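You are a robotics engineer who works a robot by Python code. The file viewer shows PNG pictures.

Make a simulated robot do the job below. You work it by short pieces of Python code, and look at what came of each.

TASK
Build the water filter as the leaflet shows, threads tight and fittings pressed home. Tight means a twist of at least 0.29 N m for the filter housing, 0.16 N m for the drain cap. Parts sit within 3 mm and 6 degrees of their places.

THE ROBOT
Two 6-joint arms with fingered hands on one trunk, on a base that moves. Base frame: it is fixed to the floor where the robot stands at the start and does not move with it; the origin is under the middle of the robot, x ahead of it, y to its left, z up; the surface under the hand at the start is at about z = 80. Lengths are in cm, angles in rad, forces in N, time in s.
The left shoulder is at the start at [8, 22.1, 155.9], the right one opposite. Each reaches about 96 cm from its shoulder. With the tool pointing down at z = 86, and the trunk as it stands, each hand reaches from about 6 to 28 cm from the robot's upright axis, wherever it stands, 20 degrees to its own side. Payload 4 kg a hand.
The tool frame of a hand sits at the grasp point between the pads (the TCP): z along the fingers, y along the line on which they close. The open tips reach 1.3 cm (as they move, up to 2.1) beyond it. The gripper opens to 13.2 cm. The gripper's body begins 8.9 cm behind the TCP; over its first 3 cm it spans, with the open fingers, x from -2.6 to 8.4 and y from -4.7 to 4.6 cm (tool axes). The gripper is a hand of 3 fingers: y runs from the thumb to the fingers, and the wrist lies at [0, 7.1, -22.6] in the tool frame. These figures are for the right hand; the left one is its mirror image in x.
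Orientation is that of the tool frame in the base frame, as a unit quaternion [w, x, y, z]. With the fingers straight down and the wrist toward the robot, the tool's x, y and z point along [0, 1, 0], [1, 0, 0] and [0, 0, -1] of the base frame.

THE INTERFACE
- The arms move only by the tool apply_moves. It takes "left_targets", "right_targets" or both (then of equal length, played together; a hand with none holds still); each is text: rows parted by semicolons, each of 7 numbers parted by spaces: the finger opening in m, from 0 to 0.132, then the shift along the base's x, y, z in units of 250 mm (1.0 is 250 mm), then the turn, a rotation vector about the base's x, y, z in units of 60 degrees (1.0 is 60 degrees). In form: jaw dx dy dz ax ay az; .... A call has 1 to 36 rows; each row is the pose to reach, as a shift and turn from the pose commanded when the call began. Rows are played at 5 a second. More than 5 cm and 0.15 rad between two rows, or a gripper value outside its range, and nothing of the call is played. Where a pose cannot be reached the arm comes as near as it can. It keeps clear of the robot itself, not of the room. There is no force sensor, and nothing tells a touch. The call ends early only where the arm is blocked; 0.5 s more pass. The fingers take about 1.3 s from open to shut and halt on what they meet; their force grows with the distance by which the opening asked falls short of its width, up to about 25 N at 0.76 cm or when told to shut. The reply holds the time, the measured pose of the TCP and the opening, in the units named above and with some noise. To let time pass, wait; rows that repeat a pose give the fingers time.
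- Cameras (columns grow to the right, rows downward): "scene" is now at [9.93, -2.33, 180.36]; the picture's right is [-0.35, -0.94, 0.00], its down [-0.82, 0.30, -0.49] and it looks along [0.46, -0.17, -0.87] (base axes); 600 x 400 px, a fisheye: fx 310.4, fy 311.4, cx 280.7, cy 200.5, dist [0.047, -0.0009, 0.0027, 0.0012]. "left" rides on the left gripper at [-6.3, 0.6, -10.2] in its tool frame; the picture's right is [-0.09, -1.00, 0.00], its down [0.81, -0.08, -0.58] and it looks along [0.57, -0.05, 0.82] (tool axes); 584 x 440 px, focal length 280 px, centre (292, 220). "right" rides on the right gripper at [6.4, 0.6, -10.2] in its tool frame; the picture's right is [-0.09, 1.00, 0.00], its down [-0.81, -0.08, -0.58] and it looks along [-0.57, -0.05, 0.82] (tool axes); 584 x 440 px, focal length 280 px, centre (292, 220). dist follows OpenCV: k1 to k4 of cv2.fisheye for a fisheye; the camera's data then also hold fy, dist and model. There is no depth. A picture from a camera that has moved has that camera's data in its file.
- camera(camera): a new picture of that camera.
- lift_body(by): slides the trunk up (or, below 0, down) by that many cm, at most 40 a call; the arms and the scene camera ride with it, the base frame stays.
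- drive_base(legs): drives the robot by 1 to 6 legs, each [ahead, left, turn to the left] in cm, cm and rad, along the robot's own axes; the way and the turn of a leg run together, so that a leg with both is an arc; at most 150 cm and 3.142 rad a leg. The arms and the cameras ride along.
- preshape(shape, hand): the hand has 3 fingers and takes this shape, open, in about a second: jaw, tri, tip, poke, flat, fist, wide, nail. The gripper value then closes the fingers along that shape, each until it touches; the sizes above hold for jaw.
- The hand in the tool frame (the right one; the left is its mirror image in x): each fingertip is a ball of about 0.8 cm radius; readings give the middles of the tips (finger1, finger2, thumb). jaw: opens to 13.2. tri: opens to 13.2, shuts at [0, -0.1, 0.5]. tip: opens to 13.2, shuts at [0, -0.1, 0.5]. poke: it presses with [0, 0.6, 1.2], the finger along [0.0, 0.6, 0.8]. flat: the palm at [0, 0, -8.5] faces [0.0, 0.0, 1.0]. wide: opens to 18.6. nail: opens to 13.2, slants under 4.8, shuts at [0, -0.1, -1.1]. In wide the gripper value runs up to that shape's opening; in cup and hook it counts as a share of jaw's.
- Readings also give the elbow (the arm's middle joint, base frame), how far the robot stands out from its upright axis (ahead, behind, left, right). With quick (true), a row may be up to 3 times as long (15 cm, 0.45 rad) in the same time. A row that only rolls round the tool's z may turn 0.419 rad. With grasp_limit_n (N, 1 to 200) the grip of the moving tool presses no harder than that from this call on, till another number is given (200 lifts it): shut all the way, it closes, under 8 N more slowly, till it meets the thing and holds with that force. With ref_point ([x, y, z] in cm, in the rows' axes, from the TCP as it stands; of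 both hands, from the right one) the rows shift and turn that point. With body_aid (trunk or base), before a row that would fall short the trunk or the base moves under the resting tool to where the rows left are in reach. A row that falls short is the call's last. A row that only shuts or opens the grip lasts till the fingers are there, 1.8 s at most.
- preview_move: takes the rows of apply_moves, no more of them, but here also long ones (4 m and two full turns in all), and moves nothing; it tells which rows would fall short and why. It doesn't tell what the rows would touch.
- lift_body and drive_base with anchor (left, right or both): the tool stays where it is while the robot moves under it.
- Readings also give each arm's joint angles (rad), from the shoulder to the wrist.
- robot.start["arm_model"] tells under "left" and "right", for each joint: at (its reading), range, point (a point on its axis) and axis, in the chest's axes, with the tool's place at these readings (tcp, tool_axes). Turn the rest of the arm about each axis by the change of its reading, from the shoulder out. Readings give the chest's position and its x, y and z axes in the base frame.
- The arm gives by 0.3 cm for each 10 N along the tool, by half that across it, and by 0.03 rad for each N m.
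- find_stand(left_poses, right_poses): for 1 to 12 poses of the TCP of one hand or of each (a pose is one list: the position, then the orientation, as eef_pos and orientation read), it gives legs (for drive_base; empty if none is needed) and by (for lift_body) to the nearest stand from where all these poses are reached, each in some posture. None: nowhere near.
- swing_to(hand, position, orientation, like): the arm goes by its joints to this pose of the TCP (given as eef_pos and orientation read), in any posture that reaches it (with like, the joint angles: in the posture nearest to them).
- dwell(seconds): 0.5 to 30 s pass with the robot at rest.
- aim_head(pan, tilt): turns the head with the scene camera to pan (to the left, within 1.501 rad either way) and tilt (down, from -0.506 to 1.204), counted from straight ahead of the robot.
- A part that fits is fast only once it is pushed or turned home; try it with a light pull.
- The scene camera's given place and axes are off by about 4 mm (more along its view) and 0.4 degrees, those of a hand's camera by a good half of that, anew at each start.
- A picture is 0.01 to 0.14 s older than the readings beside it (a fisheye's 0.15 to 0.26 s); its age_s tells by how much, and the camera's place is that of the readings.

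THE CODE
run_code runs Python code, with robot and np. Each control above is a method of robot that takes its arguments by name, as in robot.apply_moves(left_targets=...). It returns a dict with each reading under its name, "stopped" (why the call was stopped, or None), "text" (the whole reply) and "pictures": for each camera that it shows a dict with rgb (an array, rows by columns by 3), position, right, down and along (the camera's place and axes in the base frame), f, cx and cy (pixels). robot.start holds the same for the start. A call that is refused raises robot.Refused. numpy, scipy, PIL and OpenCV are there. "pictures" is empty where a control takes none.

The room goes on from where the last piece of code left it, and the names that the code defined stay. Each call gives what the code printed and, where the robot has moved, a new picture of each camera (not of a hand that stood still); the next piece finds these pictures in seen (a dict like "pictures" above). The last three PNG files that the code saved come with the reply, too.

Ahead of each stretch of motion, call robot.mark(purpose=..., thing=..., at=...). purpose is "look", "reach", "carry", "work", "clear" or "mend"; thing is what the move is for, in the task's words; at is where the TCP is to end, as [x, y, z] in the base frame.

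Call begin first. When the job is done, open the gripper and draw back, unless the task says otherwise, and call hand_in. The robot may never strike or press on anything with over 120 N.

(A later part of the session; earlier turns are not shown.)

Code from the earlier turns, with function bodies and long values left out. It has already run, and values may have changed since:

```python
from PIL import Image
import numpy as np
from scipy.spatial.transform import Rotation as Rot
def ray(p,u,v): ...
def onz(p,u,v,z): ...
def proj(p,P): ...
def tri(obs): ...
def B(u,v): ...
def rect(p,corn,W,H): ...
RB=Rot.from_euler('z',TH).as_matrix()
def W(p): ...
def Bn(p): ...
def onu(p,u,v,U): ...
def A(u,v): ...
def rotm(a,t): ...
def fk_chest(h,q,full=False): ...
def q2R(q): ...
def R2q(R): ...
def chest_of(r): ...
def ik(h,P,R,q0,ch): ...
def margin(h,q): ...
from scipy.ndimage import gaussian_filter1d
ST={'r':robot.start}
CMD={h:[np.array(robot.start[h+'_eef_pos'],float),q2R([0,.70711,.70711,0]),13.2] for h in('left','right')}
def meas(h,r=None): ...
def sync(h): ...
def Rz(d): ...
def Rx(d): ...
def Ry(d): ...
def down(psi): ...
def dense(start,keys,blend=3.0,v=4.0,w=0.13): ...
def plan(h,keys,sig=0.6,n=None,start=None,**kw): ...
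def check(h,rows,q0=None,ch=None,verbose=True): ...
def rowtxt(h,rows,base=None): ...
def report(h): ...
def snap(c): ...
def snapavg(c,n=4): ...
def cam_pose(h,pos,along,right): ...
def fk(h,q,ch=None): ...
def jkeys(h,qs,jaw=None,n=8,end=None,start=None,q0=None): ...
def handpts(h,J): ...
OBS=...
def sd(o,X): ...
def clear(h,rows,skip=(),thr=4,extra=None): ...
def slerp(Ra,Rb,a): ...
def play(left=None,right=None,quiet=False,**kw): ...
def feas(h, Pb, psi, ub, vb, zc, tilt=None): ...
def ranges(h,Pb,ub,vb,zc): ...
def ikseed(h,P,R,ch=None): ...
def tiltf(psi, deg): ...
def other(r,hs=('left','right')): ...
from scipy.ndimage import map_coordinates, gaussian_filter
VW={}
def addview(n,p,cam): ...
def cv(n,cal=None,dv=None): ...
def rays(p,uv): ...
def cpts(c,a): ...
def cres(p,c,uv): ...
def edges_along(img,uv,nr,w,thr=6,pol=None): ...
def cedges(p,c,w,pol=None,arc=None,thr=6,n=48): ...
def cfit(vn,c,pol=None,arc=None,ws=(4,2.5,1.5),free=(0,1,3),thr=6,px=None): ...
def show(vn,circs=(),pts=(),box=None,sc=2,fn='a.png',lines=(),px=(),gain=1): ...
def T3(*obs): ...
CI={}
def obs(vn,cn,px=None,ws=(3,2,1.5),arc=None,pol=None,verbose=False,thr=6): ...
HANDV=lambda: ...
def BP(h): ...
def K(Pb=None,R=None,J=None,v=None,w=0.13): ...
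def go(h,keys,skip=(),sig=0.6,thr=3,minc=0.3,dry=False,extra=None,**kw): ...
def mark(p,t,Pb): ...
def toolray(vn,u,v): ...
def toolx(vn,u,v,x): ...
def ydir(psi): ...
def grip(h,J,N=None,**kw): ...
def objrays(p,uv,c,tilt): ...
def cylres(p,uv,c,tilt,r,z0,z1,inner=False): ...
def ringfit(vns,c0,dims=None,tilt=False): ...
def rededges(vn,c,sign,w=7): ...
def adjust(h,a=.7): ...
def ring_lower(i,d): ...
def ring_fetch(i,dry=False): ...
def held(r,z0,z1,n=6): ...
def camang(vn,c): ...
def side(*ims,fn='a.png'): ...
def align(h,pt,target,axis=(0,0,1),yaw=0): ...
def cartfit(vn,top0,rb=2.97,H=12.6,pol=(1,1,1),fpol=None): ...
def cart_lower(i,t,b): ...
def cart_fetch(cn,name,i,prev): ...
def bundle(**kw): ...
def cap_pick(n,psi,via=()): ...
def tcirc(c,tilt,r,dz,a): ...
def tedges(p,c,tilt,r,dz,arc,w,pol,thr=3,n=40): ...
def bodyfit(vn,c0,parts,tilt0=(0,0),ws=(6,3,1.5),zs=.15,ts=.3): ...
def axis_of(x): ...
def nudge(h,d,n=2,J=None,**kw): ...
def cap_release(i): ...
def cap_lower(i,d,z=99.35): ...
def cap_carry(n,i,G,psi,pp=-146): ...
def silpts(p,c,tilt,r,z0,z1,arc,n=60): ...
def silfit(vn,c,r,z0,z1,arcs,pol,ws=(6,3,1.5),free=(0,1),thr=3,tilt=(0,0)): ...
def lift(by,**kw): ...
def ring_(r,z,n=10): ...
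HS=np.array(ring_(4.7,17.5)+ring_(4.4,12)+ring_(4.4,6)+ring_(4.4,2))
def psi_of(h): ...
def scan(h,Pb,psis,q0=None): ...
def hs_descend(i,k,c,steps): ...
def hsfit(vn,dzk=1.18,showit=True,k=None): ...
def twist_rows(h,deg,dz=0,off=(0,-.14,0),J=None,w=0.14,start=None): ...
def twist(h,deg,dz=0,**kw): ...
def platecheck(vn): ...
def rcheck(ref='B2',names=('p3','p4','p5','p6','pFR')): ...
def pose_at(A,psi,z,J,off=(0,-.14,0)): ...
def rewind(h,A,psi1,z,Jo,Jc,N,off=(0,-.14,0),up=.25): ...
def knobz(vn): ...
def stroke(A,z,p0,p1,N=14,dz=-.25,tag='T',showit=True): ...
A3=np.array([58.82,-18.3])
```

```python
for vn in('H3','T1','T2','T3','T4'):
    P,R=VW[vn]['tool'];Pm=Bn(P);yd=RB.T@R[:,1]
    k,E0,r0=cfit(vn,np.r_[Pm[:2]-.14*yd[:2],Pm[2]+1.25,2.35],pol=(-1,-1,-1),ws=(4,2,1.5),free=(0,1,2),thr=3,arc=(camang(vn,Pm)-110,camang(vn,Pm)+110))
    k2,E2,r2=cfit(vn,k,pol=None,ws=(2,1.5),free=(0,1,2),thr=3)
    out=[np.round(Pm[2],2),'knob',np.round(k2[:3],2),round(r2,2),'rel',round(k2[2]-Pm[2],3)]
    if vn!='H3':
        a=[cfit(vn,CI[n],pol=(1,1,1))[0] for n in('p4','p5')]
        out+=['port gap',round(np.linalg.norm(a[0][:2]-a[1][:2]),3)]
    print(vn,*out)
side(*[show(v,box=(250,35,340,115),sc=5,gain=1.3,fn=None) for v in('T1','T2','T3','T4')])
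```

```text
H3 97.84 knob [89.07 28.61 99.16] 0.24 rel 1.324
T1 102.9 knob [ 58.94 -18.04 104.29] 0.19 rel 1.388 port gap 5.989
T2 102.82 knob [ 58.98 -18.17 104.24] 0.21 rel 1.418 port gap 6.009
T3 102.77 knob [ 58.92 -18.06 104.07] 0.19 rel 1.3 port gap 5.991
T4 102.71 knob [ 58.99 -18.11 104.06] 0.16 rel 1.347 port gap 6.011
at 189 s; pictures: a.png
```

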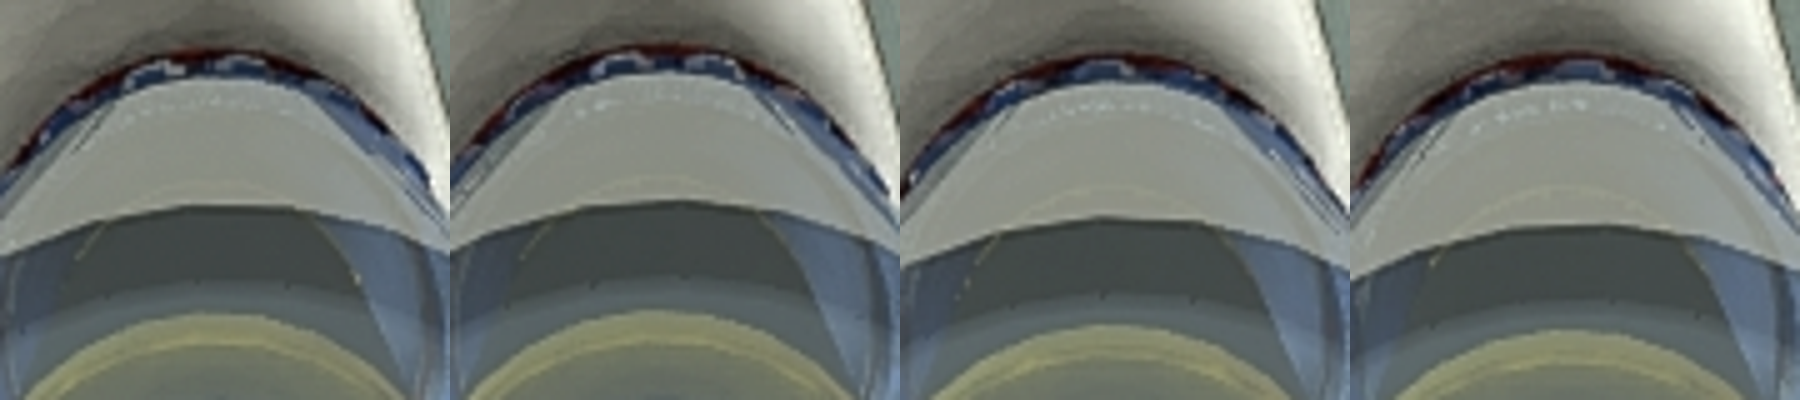

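```python
def rotz(h):
    P,R=meas(h);return np.degrees(Rot.from_matrix(R@CMD[h][1].T).as_rotvec()[2])
def lobes(vn,k):
    """phase of the knob's six lobes (deg, bench yaw) from the outline of its foot"""
    p=cv(vn);a0=camang(vn,k);a=np.radians(np.linspace(a0-48,a0+48,60));rs=np.linspace(2.1,2.9,33)
    g=np.array([[map_coordinates(p['img'][...,ch],proj(p,np.c_[k[0]+rs*np.cos(t),k[1]+rs*np.sin(t),np.full(33,k[2]-3.05)]).T[::-1],order=1) for ch in(0,1,2)] for t in a])
    m=gaussian_filter1d(g[:,0]+g[:,1]-g[:,2],1.2,axis=1,order=1);r=rs[m.argmax(1)]
    return np.degrees(a)-a0,r
def strokes(A,z,p0,p1,n,tag,N=14):
    for i in range(n):
        t='%s%d'%(tag,i);stroke(A,z-.085*i,p0,p1,N=N,tag=t,showit=False)
        ims.append(show(t+'a',box=(240,120,350,180),sc=3,gain=1.5,fn=None));ims2.append(show(t,box=(240,120,350,180),sc=3,gain=1.5,fn=None))
        if rotz('left')>.55 or ST['r']['stopped']:print('load');break
def grid():
    w,h=ims[0].size;im=Image.new('RGB',(w*len(ims),2*h))
    for i,(a,b) in enumerate(zip(ims,ims2)):im.paste(a,(w*i,0));im.paste(b,(w*i,h))
    im.save('a.png')
ims=[];ims2=[]
strokes(A3,102.83,-103,-209,1,'U');grid()
```

```text
left at [ 58.97 -18.21 102.71] err [ 0.18  0.23 -0.12] rot [0.4 0.1 0. ] grip 4.24 q [-0.827, 0.637, 0.0, 0.932, -0.606, -1.948, -1.08]
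  left at [ 58.99 -18.25 102.6 ] err [ 0.29 -0.02  0.02] rot [-0.2 -0.3  0.1] grip 4.19 q [-0.754, 0.291, 0.0, 1.475, -0.19, -1.084, -2.854]
  knob [ 58.92 -18.14 103.88   2.35] 36 0.24
[[-1.1, 2.67, 0.51], [1.16, 2.78, 0.54], [0.0, -3.07, 0.41]]
at 197 s; pictures: scene, a.png
```

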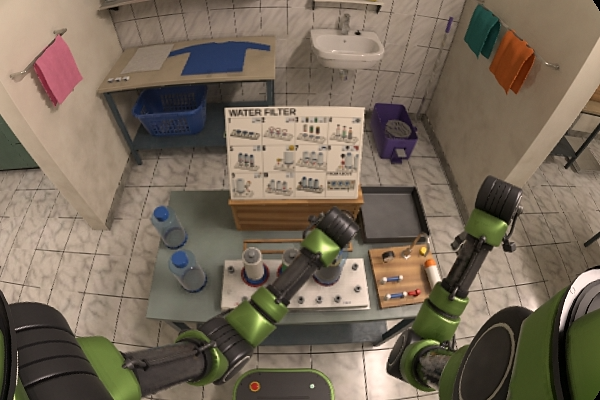

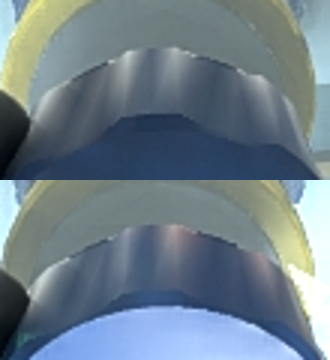

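```python
ims=[];ims2=[]
strokes(A3,102.73,-103,-209,1,'W');grid()
```

```text
left at [ 58.94 -18.32 102.52] err [ 0.16  0.11 -0.21] rot [ 0.2 -0.2  0. ] grip 4.32 q [-0.829, 0.634, 0.0, 0.932, -0.607, -1.944, -1.077]
  left at [ 59.04 -18.22 102.38] err [ 0.34  0.01 -0.1 ] rot [-0.2 -0.3  0.4] grip 4.19 q [-0.752, 0.291, 0.0, 1.471, -0.19, -1.08, -2.85]
  knob [ 58.88 -18.07 103.74   2.35] 36 0.21
[[-1.24, 2.66, 0.55], [1.19, 2.7, 0.54], [0.01, -3.08, 0.39]]
at 205 s; pictures: scene, a.png
```

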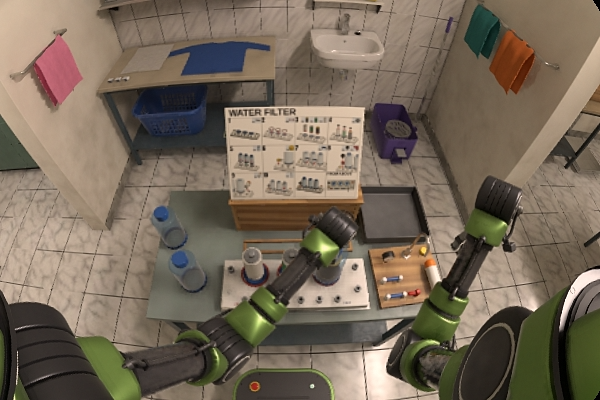

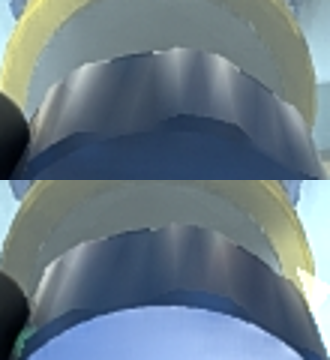

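```python
rewind('left',A3,-110,102.62,6.2,2.5,14)
ims=[];ims2=[]
def look(t):
    addview(t,snapavg('left',2),'left');ims.append(show(t,box=(240,120,350,180),sc=3,gain=1.6,fn=None))
look('X0');r0=rotz('left');print('rot0',r0)
for i in range(4):
    twist('left',-22,dz=-.08 if i<2 else 0);look('X%d'%(i+1))
    if rotz('left')-r0>.6:break
side(*ims)
```

```text
left at [ 58.93 -18.37 102.47] err [ 0.16  0.06 -0.15] rot [ 0.5 -0.1  0.3] grip 4.27 q [-0.836, 0.611, 0.0, 0.97, -0.644, -1.894, -1.183]
rot0 0.26729923144677853
  left at [ 58.89 -18.38 102.45] err [ 0.16  0.03 -0.09] rot [ 0.2 -0.2  0.4] grip 4.2 q [-0.85, 0.515, 0.0, 1.129, -0.703, -1.71, -1.517]
  left at [ 58.98 -18.25 102.31] err [ 0.28  0.12 -0.15] rot [ 0.1 -0.   0.2] grip 4.2 q [-0.846, 0.428, 0.0, 1.269, -0.677, -1.503, -1.848]
  left at [ 58.99 -18.22 102.28] err [ 0.31  0.09 -0.18] rot [ 0.4 -0.1  0.5] grip 4.23 q [-0.824, 0.36, 0.0, 1.372, -0.559, -1.299, -2.203]
  left at [ 58.96 -18.24 102.44] err [ 0.27  0.01 -0.02] rot [ 0.2 -0.2  0.4] grip 4.25 q [-0.78, 0.305, 0.0, 1.45, -0.339, -1.133, -2.616]
at 214 s; pictures: scene, left, a.png
```

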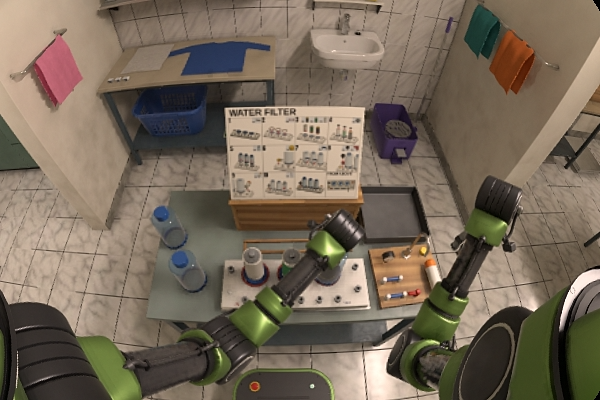

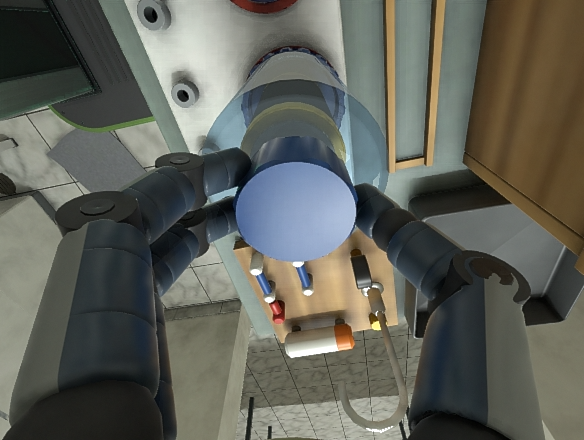

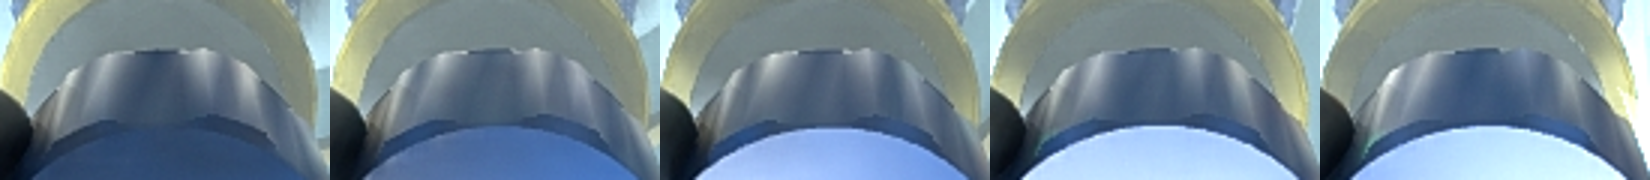

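```python
knobz('X4')
rewind('left',A3,-103,102.52,6.2,2.5,14)
ims=[];look('Y0');r0=rotz('left');print('rot0',r0)
for i in range(2):
    twist('left',-53,dz=-.12);look('Y%d'%(i+1))
    if rotz('left')-r0>.6:break
knobz('Y%d'%(i+1));side(*ims)
```

```text
knob [ 58.87 -18.17 103.7    2.35] 40 0.15
  left at [ 58.84 -18.28 102.45] err [ 0.05  0.16 -0.07] rot [ 0.1 -0.1  0.2] grip 4.22 q [-0.827, 0.635, 0.0, 0.927, -0.604, -1.943, -1.073]
rot0 0.15520762166990124
  left at [ 58.86 -18.19 102.29] err [ 0.17  0.16 -0.11] rot [0.3 0.  0.3] grip 4.22 q [-0.845, 0.422, 0.0, 1.276, -0.67, -1.485, -1.88]
  left at [ 59.09 -18.25 102.24] err [ 0.39 -0.02 -0.04] rot [-0.1 -0.4  0.5] grip 4.22 q [-0.756, 0.29, 0.0, 1.468, -0.194, -1.077, -2.848]
  knob [ 59.07 -18.25 103.5    2.35] 39 0.19
at 222 s; pictures: scene, left, a.png
```

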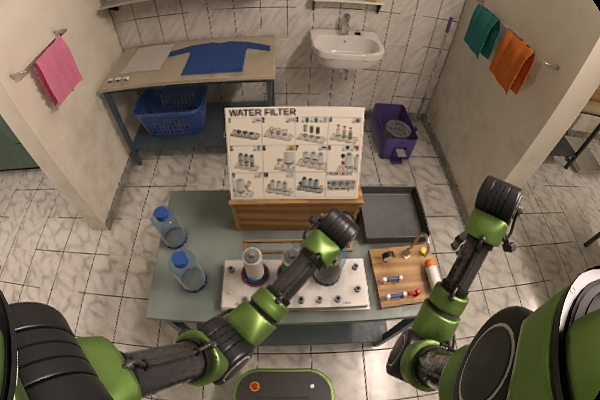

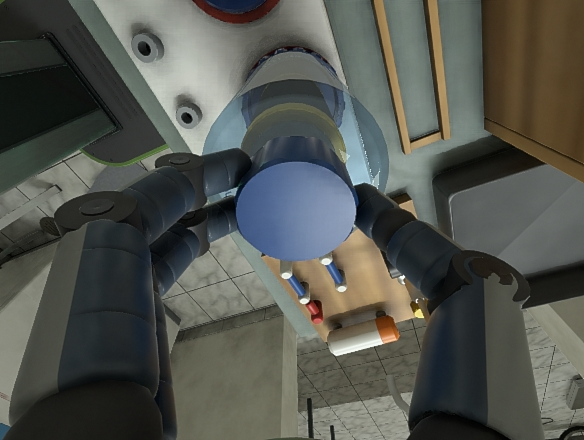

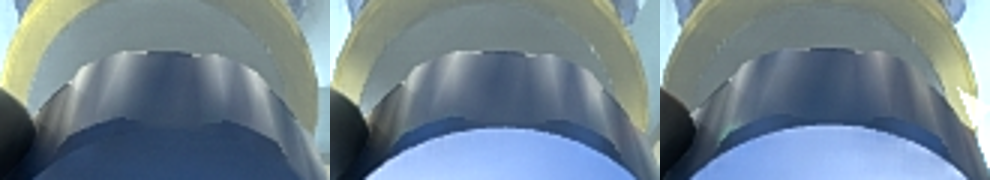

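```python
A3=np.array([58.82,-18.36]);Z0=(0,0,0)
rewind('left',A3,-103,102.42,6.2,2.5,14,off=Z0)
ims=[];look('Z0');r0=rotz('left');print('rot0',r0)
for i in range(3):
    twist('left',-35,dz=-.08,off=Z0);look('Z%d'%(i+1))
    if rotz('left')-r0>.6:break
knobz('Z%d'%(i+1));side(*ims)
```

```text
left at [ 58.98 -18.3  102.24] err [ 0.16  0.06 -0.18] rot [ 0.1 -0.1 -0.1] grip 4.29 q [-0.827, 0.634, 0.0, 0.925, -0.606, -1.936, -1.077]
rot0 -0.06432041273949293
  left at [ 58.96 -18.3  102.2 ] err [ 0.14  0.06 -0.14] rot [0.2 0.1 0.2] grip 4.27 q [-0.848, 0.49, 0.0, 1.166, -0.702, -1.649, -1.609]
  left at [ 58.96 -18.28 102.26] err [0.14 0.08 0.  ] rot [0.3 0.1 0.6] grip 4.26 q [-0.827, 0.372, 0.0, 1.347, -0.579, -1.323, -2.147]
  knob [ 58.86 -18.21 103.41   2.35] 46 0.19
at 230 s; pictures: scene, left, a.png
```

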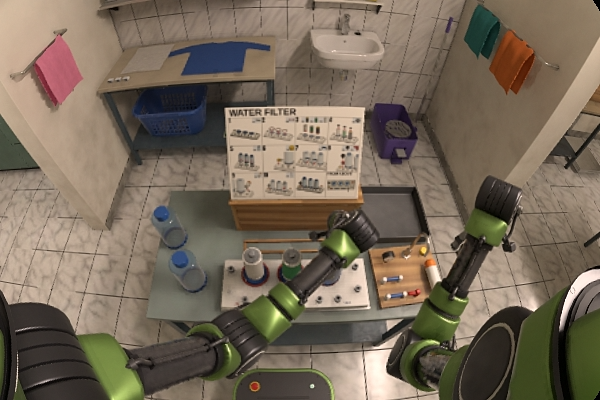

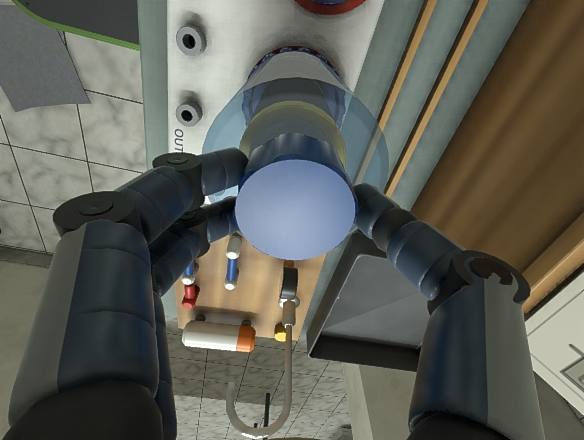

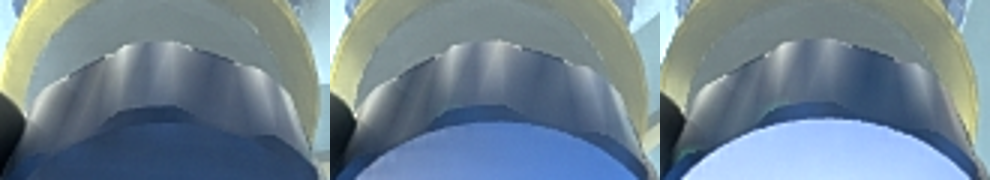

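```python
for i in range(2):
    twist('left',-18,dz=-.02,off=Z0);look('Z%d'%(i+3))
    if rotz('left')>1.0:break
knobz('Z%d'%(i+3));side(*ims);rcheck()
```

```text
left at [ 58.95 -18.3  102.24] err [0.13 0.06 0.  ] rot [0.2 0.1 0.5] grip 4.24 q [-0.796, 0.325, 0.0, 1.417, -0.421, -1.176, -2.471]
  left at [ 58.98 -18.45 102.12] err [ 0.16 -0.09 -0.1 ] rot [ 0.1 -0.2  0.9] grip 4.2 q [-0.757, 0.298, 0.0, 1.456, -0.199, -1.079, -2.836]
  knob [ 58.95 -18.13 103.44   2.35] 39 0.16
  ports moved {'p3': [0.0, -0.03], 'p4': [0.01, -0.03], 'p5': [0.01, -0.05], 'p6': [0.01, -0.04], 'pFR': [0.02, -0.01]} board px [-0.1   0.11]
at 232 s; pictures: scene, left, a.png
```

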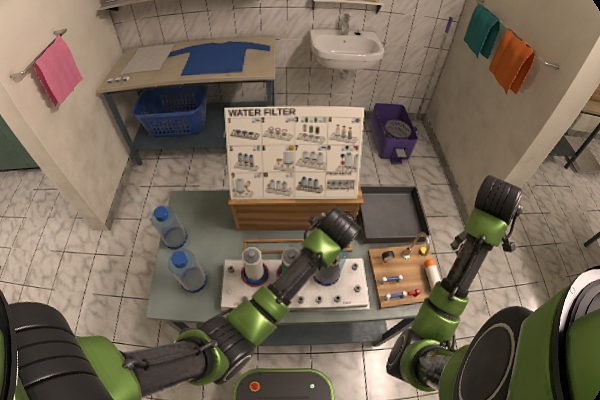

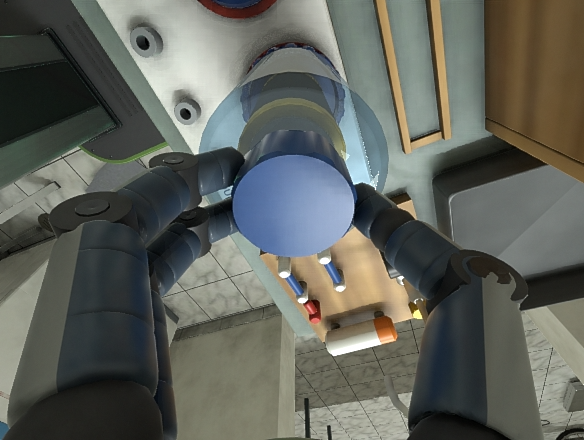

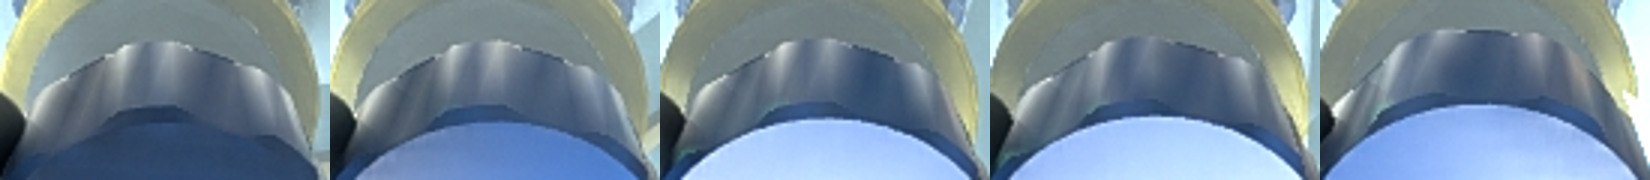

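```python
grip('left',2.5,N=20)
twist('left',-4.5,off=Z0);ims=ims[-2:];look('Z5');print(rotz('left'),ST['r']['left_fingertips']);side(*ims)
```

```text
left at [ 58.99 -18.44 102.11] err [ 0.17 -0.08 -0.11] rot [ 0.1 -0.1  0.9] grip 4.12 q [-0.756, 0.297, 0.0, 1.456, -0.199, -1.079, -2.836]
  left at [ 58.98 -18.44 102.12] err [ 0.16 -0.08 -0.1 ] rot [0.  0.2 1.1] grip 4.12 q [-0.745, 0.295, 0.0, 1.461, -0.134, -1.068, -2.932]
1.0959548503933412 [[-1.21, 2.82, 0.5], [1.26, 2.64, 0.46], [0.07, -2.94, 0.36]]
at 234 s; pictures: scene, left, a.png
```

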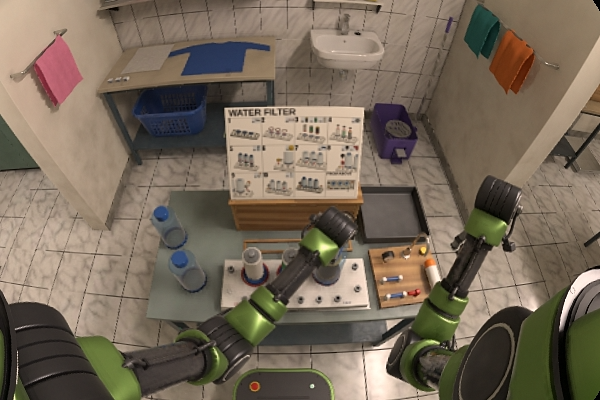

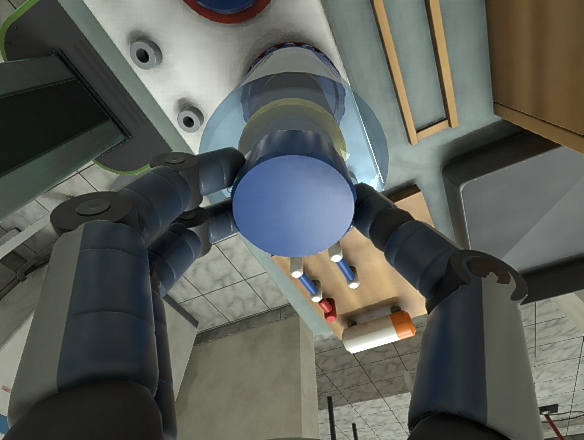

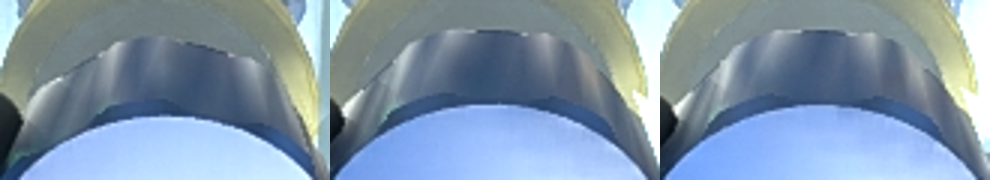

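```python
S=BP('left');mark('clear','filter housing',S+[0,0,5])
grip('left',6.6);print('lag after release',rotz('left'))
OBS['H3']=('cyl',*CI['sp3'][:2],4.7,84,101);OBS['H3k']=('cyl',*CI['sp3'][:2],2.5,84,103.6)
for n in('c3','c3k'):OBS.pop(n)
k=CI['k2'];mark('reach','filter housing',[k[0],k[1],97.9])
go('left',[K(S+[0,0,4.5],-210,6.6,2.5),K([63,0,107],-185),K([70,24,107],-155),K([k[0]-.3,k[1],105],-140),K([k[0],k[1],102.5],-140,6.6,2)],skip=('H3k',),minc=0)
addview('H5',snapavg('left'),'left');obs('H5','k2',ws=(8,3,1.5),verbose=True,pol=(-1,-1,-1));bundle(verbose=['k1','k2','k3'])
show('H5',[CI['k2']],box=(200,20,400,270),sc=3,gain=1.3)
```

```text
left at [ 58.85 -18.31 102.13] err [ 0.03  0.05 -0.09] rot [0.1 0.1 0.1] grip 6.5 q [-0.742, 0.293, 0.0, 1.461, -0.122, -1.066, -2.955]
lag after release 0.11799311523273291
left 20 rows; margins [1.13 1.31 0.78 2.55 0.73 0.05] err 0.0002 jump 0.10 bad [] end q [ 0.27  0.45  0.    1.23 -0.32 -1.05 -2.64]
  clearance {'H3': (0.6, 0, 0), 'hs2k': (2.5, 19, 8)}
  left at [ 74.48  37.55 102.37] err [-0.04  0.1  -0.13] rot [ 0.1 -0.1  0.2] grip 6.56 q [0.272, 0.433, 0.0, 1.262, -0.314, -1.061, -2.641]
H5 k2 [74.68 37.52 99.06  2.41] 19 0.2
right [-0.29 -0.09  0.01] [-0.2   0.07  0.04] sd [0.03 0.09 0.13] [0.06 0.06 0.06]
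left [-0.18  0.14 -0.03] [ 0.03  0.12 -0.31] sd [0.06 0.1  0.13] [0.07 0.08 0.07]
  k1 [57.95 27.88 98.97  2.37] sd [0.07 0.07 0.17] 1
  k2 [74.7  37.47 98.98  2.4 ] sd [0.08 0.06 0.16] 2
  k3 [88.71 28.46 98.97  2.37] sd [0.06 0.07 0.17] 2
worst [(0.29, ('V2', 'r1')), (0.28, ('VL2', 'k2')), (0.27, ('R0', 'r3')), (0.25, ('VL2', 'dB'))]
at 240 s; pictures: scene, left, a.png
```

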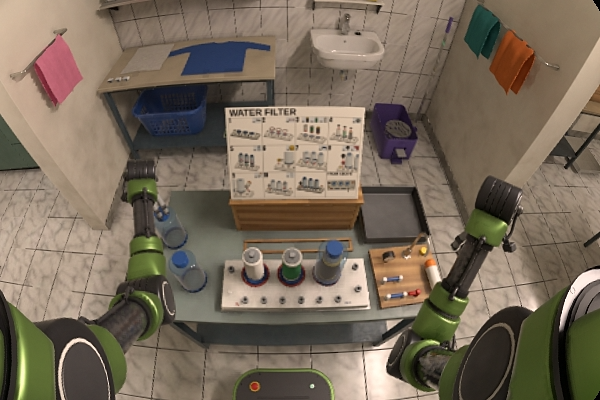

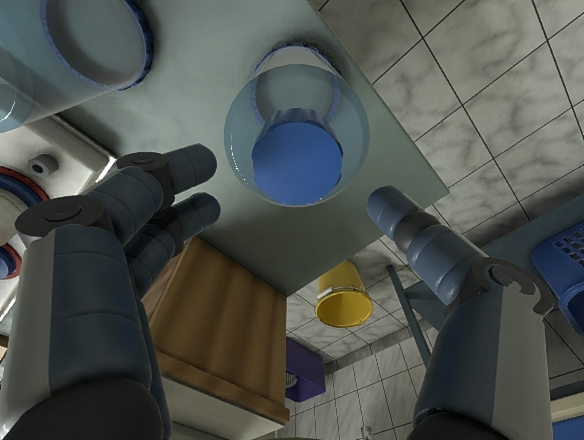

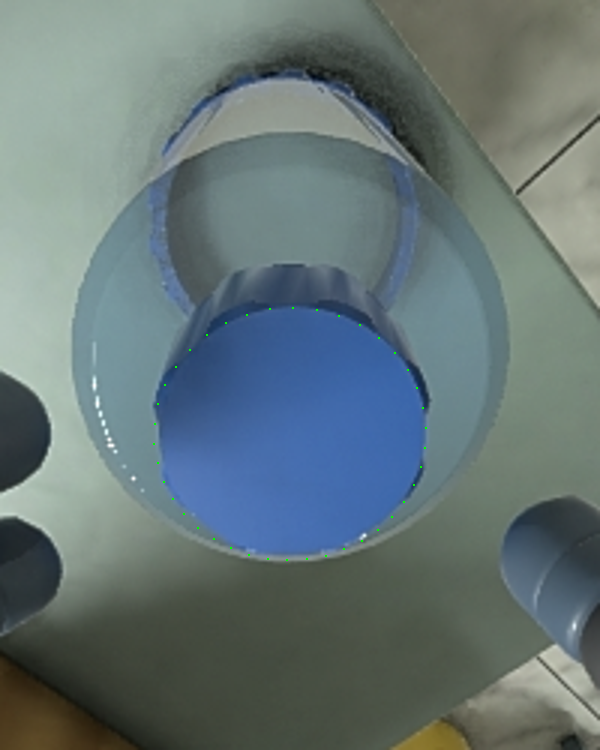

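```python
def hs_fetch(kn,name,i,psi,via,pp=-150):
    k=CI[kn];G=np.array([k[0],k[1],98.05])+0.05*ydir(psi)
    if not go('left',[K(G+[0,0,2],psi,6.4,2),K(G,psi,6.4,1.2)],skip=(name,name+'k')):return
    grip('left',2.5,N=20);print(ST['r']['left_fingertips'])
    if not 3.9<ST['r']['left_grip_width']<4.6:return
    OBS.pop(name);OBS.pop(name+'k');h=CI['sp%d'%i];T=np.array([h[0],h[1],119.3]);mark('carry','filter housing',[h[0],h[1],103])
    if not go('left',[K(G+[0,0,3],psi,None,2)]+via+[K(T+[1,2,.3],pp),K(T,pp,None,2)],extra=HS,minc=0.5,skip=('bench',)):return
    vn='Hh%d'%i;addview(vn,snapavg('left'),'left')
    for n in('p1','p2','p3','p4','p5','p6','pBL','pFR','pBR'):
        uv=proj(cv(vn),CI[n][:3])
        if 10<uv[0]<570 and 10<uv[1]<100 and not(235<uv[0]<360):obs(vn,n,ws=(4,2,1.5))
    bundle(verbose=False);return hsfit(vn)
res=hs_fetch('k2','hs2',2,-140,[K([73.5,33,110],-143),K([70.5,20,118],-147),K([67,2,119.8],-150)])
for z in(115,110,104.3,102.3):print(z,[x for x in scan('left',[59,-6.3,z],range(-150,-75,10))])
print(scan('left',[59,-6.3,102.5],range(-150,-215,-5)))
```

```text
left 5 rows; margins [1.6  1.6  1.05 2.51 0.97 0.37] err 0.0001 jump 0.05 bad [] end q [ 0.27  0.46  0.    1.09 -0.35 -0.93 -2.58]
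  clearance {}
  left at [74.73 37.51 98.09] err [0.07 0.07 0.04] rot [ 0.1 -0.1  0.2] grip 6.43 q [0.271, 0.445, 0.0, 1.115, -0.344, -0.934, -2.59]
  left at [74.74 37.51 98.07] err [0.08 0.06 0.02] rot [ 0.1 -0.1  0.2] grip 4.09 q [0.271, 0.445, 0.0, 1.115, -0.342, -0.935, -2.588]
[[-1.15, 2.94, 0.53], [1.23, 2.73, 0.48], [0.03, -2.78, 0.26]]
left 18 rows; margins [1.2  1.52 0.68 2.18 0.14 0.31] err 0.0001 jump 0.13 bad [] end q [-0.67  0.36  0.    1.88 -0.68 -1.87 -2.27]
  clearance {'c2k': (2.2, 14, 21), 'H3': (2.4, 17, 20)}
  left at [ 59.16  -6.41 119.31] err [ 0.14 -0.06  0.01] rot [ 0.   0.  -0.1] grip 4.09 q [-0.674, 0.36, 0.0, 1.894, -0.681, -1.878, -2.278]
worst [(0.29, ('V2', 'r1')), (0.28, ('VL2', 'k2')), (0.27, ('R0', 'r3')), (0.25, ('VL2', 'dB'))]
Hh2 knob [ 58.77  -6.41 120.4    2.35] 45 0.28 foot [ 59.1   -6.41 101.4 ] r [4.71] 82 med 0.58 tcp [ 59.16  -6.41 119.31]
115 [(-150, 0.23, 4), (-140, 0.14, 4), (-130, 0.05, 4), (-120, -0.05, 4), (-110, -0.14, 4), (-100, -0.24, 4), (-90, -0.33, 4), (-80, -0.42, 4)]
110 [(-150, 0.33, 4), (-140, 0.24, 4), (-130, 0.14, 4), (-120, 0.05, 4), (-110, -0.05, 4), (-100, -0.14, 4), (-90, -0.23, 4), (-80, -0.32, 4)]
104.3 [(-150, 0.46, 4), (-140, 0.36, 4), (-130, 0.26, 4), (-120, 0.16, 4), (-110, 0.06, 4), (-100, -0.03, 4), (-90, -0.11, 4), (-80, -0.19, 4)]
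102.3 [(-150, 0.5, 4), (-140, 0.4, 4), (-130, 0.3, 4), (-120, 0.2, 4), (-110, 0.11, 4), (-100, 0.02, 4), (-90, -0.07, 4), (-80, -0.14, 4)]
[(-150, 0.5, 4), (-155, 0.55, 4), (-160, 0.6, 4), (-165, 0.64, 4), (-170, 0.68, 5), (-175, 0.59, 5), (-180, 0.5, 5), (-185, 0.4, 5), (-190, 0.31, 5), (-195, 0.2, 5), (-200, 0.1, 5), (-205, -0.01, 5), (-210, -0.12, 5)]
at 246 s; pictures: scene, left, a.png
```

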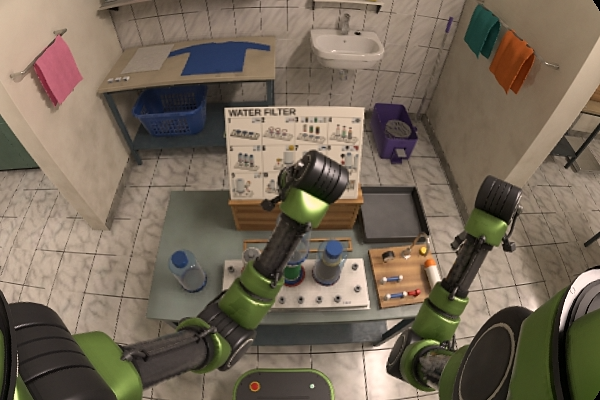

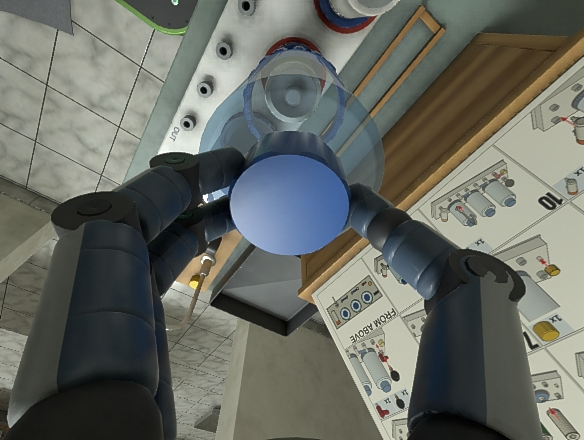

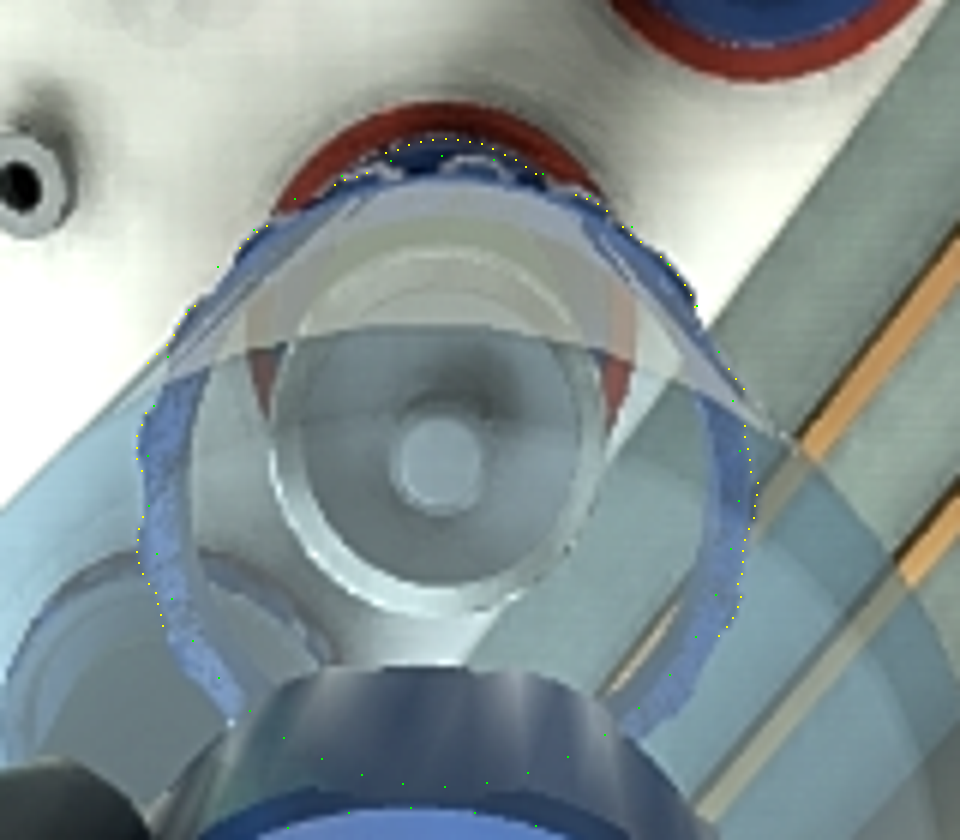

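```python
k,c=res;c=c+[0.03,-.05,0]
k,c=hs_descend(2,k,c,[(100.3,-149,1),(97,-138,2.2),(92,-123,2.2),(88,-113,2),(86.3,-109,1.2)])
print(CI['sp2'])
```

```text
left 11 rows; margins [1.2  1.5  0.69 2.13 0.06 0.73] err 0.0001 jump 0.12 bad [] end q [-0.65  0.36  0.    1.42 -0.69 -1.95 -1.46]
  clearance {'H3': (2.4, 1, 20)}
  left at [ 59.28  -6.21 104.01] err [ 0.13 -0.17 -0.19] rot [-0.1 -0.1  0.1] grip 4.07 q [-0.658, 0.353, 0.0, 1.436, -0.695, -1.955, -1.452]
reject Hd2 pBL [60.29 13.99 85.72  0.51] 4 9
worst [(0.29, ('V2', 'r1')), (0.28, ('VL2', 'k2')), (0.27, ('R0', 'r3')), (0.25, ('VL2', 'dB'))]
Hd2 knob [ 59.03  -6.28 105.19   2.35] 38 0.26 foot [59.2  -6.33 86.19] r [4.76] 77 med 0.57 tcp [ 59.28  -6.21 104.01]
[59.023 -6.345 87.126  0.671]
at 249 s; pictures: scene, left, a.png
```

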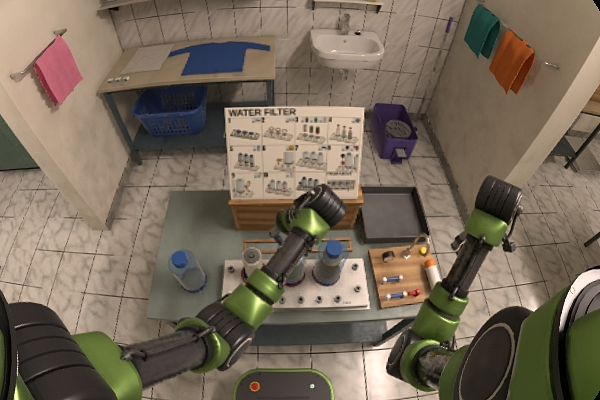

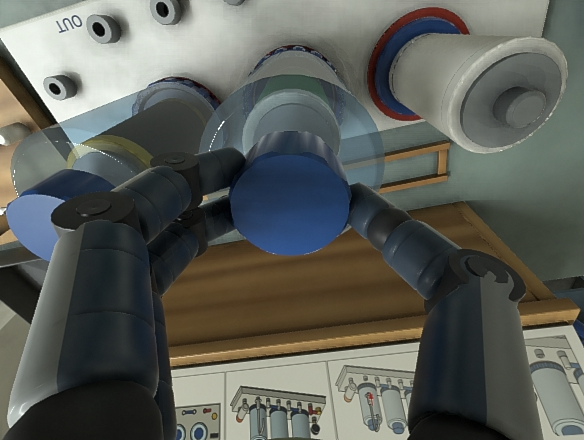

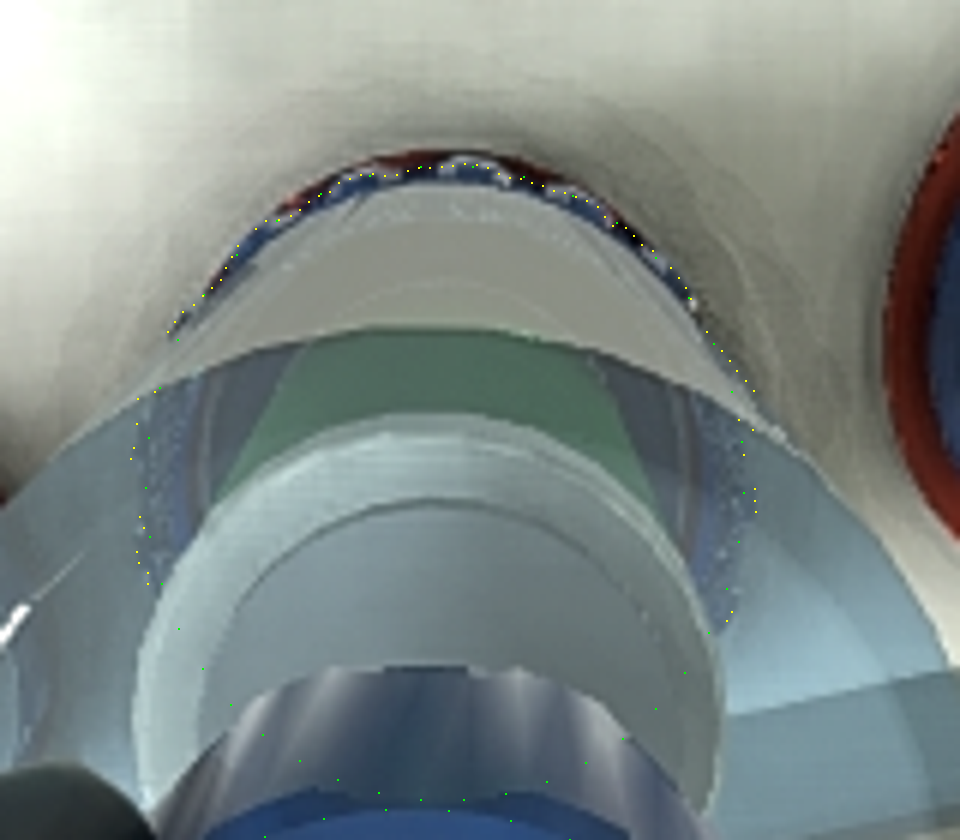

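```python
T=BP('left')+[-.08,0,0];T[2]=103.05
go('left',[K(T,CMD['left'][1],None,.4)],skip=('c2','c2k'))
mark('work','filter housing',T)
twist('left',-92,dz=-.08,off=(-.15,.15,0))
ims=[];look('A1');knobz('A1');platecheck('A1')
show('A1',box=(220,30,380,270),sc=3,gain=1.3)
```

```text
left 5 rows; margins [1.21 1.51 1.15 2.17 0.06 1.55] err 0.0001 jump 0.02 bad [] end q [-0.65  0.36  0.    1.4  -0.69 -1.93 -1.44]
  clearance {}
  left at [ 59.18  -6.1  103.41] err [ 0.11 -0.06  0.36] rot [-0.1 -0.2  0.1] grip 4.07 q [-0.658, 0.351, 0.0, 1.414, -0.691, -1.937, -1.435]
  left at [ 59.13  -6.38 103.17] err [ 0.17 -0.06  0.2 ] rot [ 0.1 -0.3  0.2] grip 4.13 q [-0.572, 0.119, 0.0, 1.728, -0.159, -1.173, -2.92]
  knob [ 59.02  -6.16 104.33   2.35] 42 0.16
  plate shift {'p2': [0.14, 0.14], 'p3': [0.1, 0.18]}
at 253 s; pictures: scene, left, a.png
```

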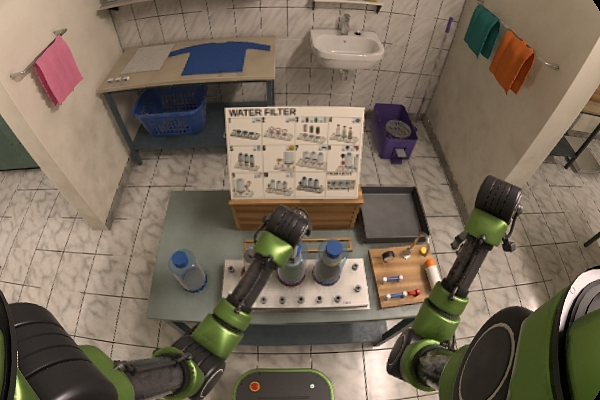

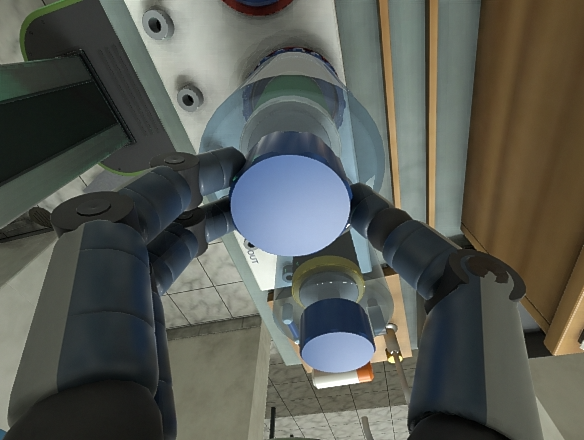

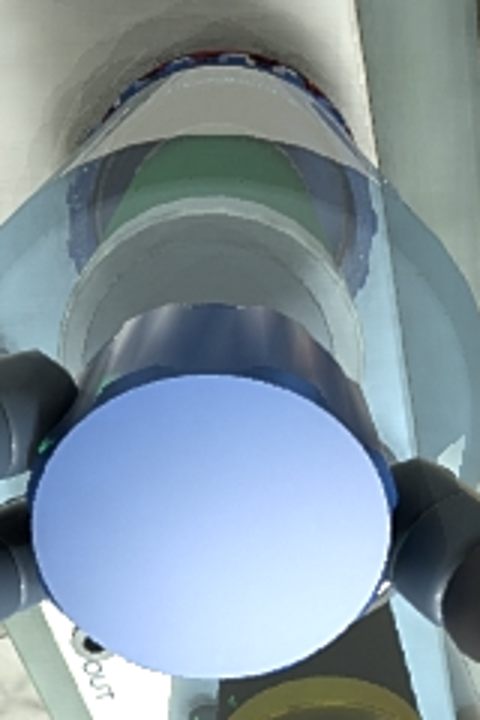

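```python
def stroke_rows(h,A,z,p0,deg,Jo=6.2,Jc=2.5):
    P0,R0,J0=CMD[h];pc=psi_of(h);d=(p0-pc)%360;P1=W([A[0],A[1],z]);Pu=P1+[0,0,.15]
    rows=[(P0,R0,Jo),(Pu,down(pc+6),Jo)];rest=d-12;n=int(np.ceil(rest/21))
    rows+=[(Pu,down(pc+6+rest*(i+1)/n),Jo) for i in range(n)]+[(P1,down(p0),Jo),(P1,down(p0),Jc)]
    Pd=P1+[0,0,-.18];rows.append((Pd,down(p0-6),Jc));rest=deg-12;n=int(np.ceil(rest/13))
    rows+=[(Pd,down(p0-6-rest*(i+1)/n),Jc) for i in range(n)]+[(Pd,down(p0-deg),Jc)]
    return rows
def ratchet(A,ztop,p0,deg,tag,nmax=8,zstop=103.6):
    for i in range(nmax):
        rows=stroke_rows('left',A,ztop-1.02,p0,deg);q,mm,bad=check('left',rows,verbose=False)
        if bad:print('NOT PLAYED',mm,bad);break
        if not play(left=rows,grasp_limit_n=14):break
        t='%s%d'%(tag,i);look(t);kz=knobz(t)[2];ztop=.6*(ztop-.098*deg/100)+.4*kz
        if rotz('left')>.7 or ztop<zstop or not 3.9<ST['r']['left_grip_width']<4.7:break
    print('strokes',i+1,'top',ztop);return ztop
A2=np.array([58.9,-6.28]);ims=[]
zt=ratchet(A2,104.31,-105,96,'E',nmax=2);side(*ims);rcheck()
```

```text
left at [ 59.19  -6.25 103.13] err [0.29 0.03 0.02] rot [-0.1 -0.1  0.3] grip 4.16 q [-0.564, 0.106, 0.0, 1.735, -0.145, -1.154, -2.922]
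  knob [ 58.97  -6.05 104.13   2.35] 42 0.16
  left at [ 59.09  -6.24 102.85] err [ 0.19  0.04 -0.13] rot [ 0.2 -0.2  0.3] grip 4.18 q [-0.567, 0.105, 0.0, 1.731, -0.155, -1.152, -2.918]
  knob [ 59.01  -6.17 104.02   2.35] 44 0.19
strokes 2 top 104.06060119494383
  ports moved {'p3': [-0.01, -0.08], 'p4': [-0.0, -0.11], 'p5': [0.0, -0.11], 'p6': [-0.01, -0.11], 'pFR': [-0.01, -0.09]} board px [-0.47 -0.17]
at 265 s; pictures: scene, left, a.png
```

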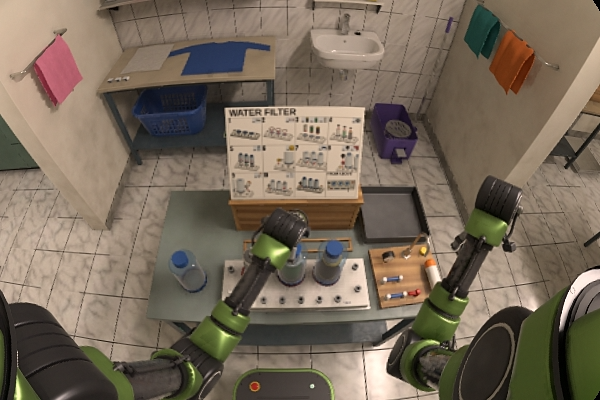

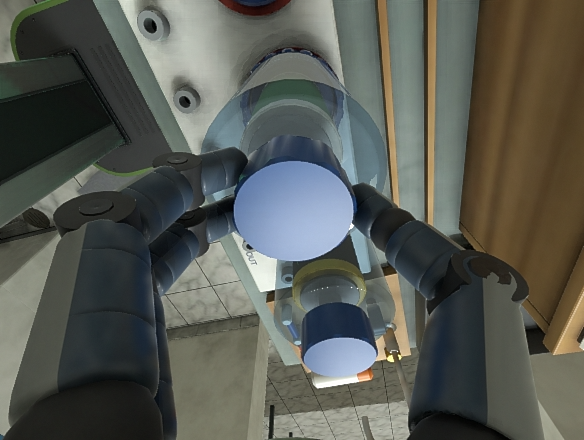

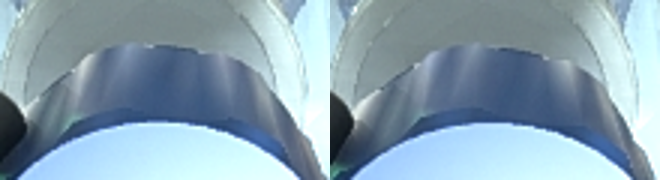

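```python
ims=[];zt=ratchet(A2,zt,-105,96,'F',nmax=6,zstop=103.52);side(*ims)
```

```text
left at [ 59.16  -6.29 102.87] err [ 0.26 -0.01  0.01] rot [ 0.   0.2 -0.1] grip 4.27 q [-0.564, 0.106, 0.0, 1.726, -0.145, -1.15, -2.925]
  knob [ 59.    -6.17 104.09   2.35] 42 0.18
  left at [ 59.07  -6.16 102.77] err [ 0.17  0.12 -0.05] rot [ 0.2 -0.2  0.4] grip 4.17 q [-0.567, 0.105, 0.0, 1.726, -0.157, -1.147, -2.913]
  knob [ 59.04  -6.1  103.88   2.35] 42 0.18
  left at [ 59.03  -6.24 102.62] err [ 0.13  0.04 -0.08] rot [ 0.1 -0.2  0.2] grip 4.22 q [-0.567, 0.099, 0.0, 1.728, -0.155, -1.138, -2.913]
  knob [ 59.08  -6.16 103.84   2.35] 44 0.2
  left at [ 59.04  -6.23 102.57] err [ 0.14  0.05 -0.05] rot [ 0.1 -0.1 -0.2] grip 4.15 q [-0.565, 0.103, 0.0, 1.723, -0.148, -1.14, -2.923]
  knob [ 59.1   -6.23 103.69   2.35] 42 0.19
  left at [ 59.12  -6.24 102.48] err [ 0.22  0.04 -0.03] rot [-0.2 -0.2  0.2] grip 4.24 q [-0.564, 0.099, 0.0, 1.726, -0.148, -1.134, -2.918]
  knob [ 59.01  -6.14 103.6    2.35] 43 0.16
  left at [ 58.95  -6.22 102.48] err [0.05 0.06 0.07] rot [ 0.1 -0.1  0.3] grip 4.23 q [-0.567, 0.103, 0.0, 1.719, -0.152, -1.138, -2.915]
  knob [ 59.06  -6.21 103.57   2.35] 42 0.13
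strokes 6 top 103.53607312260328
at 299 s; pictures: scene, left, a.png
```

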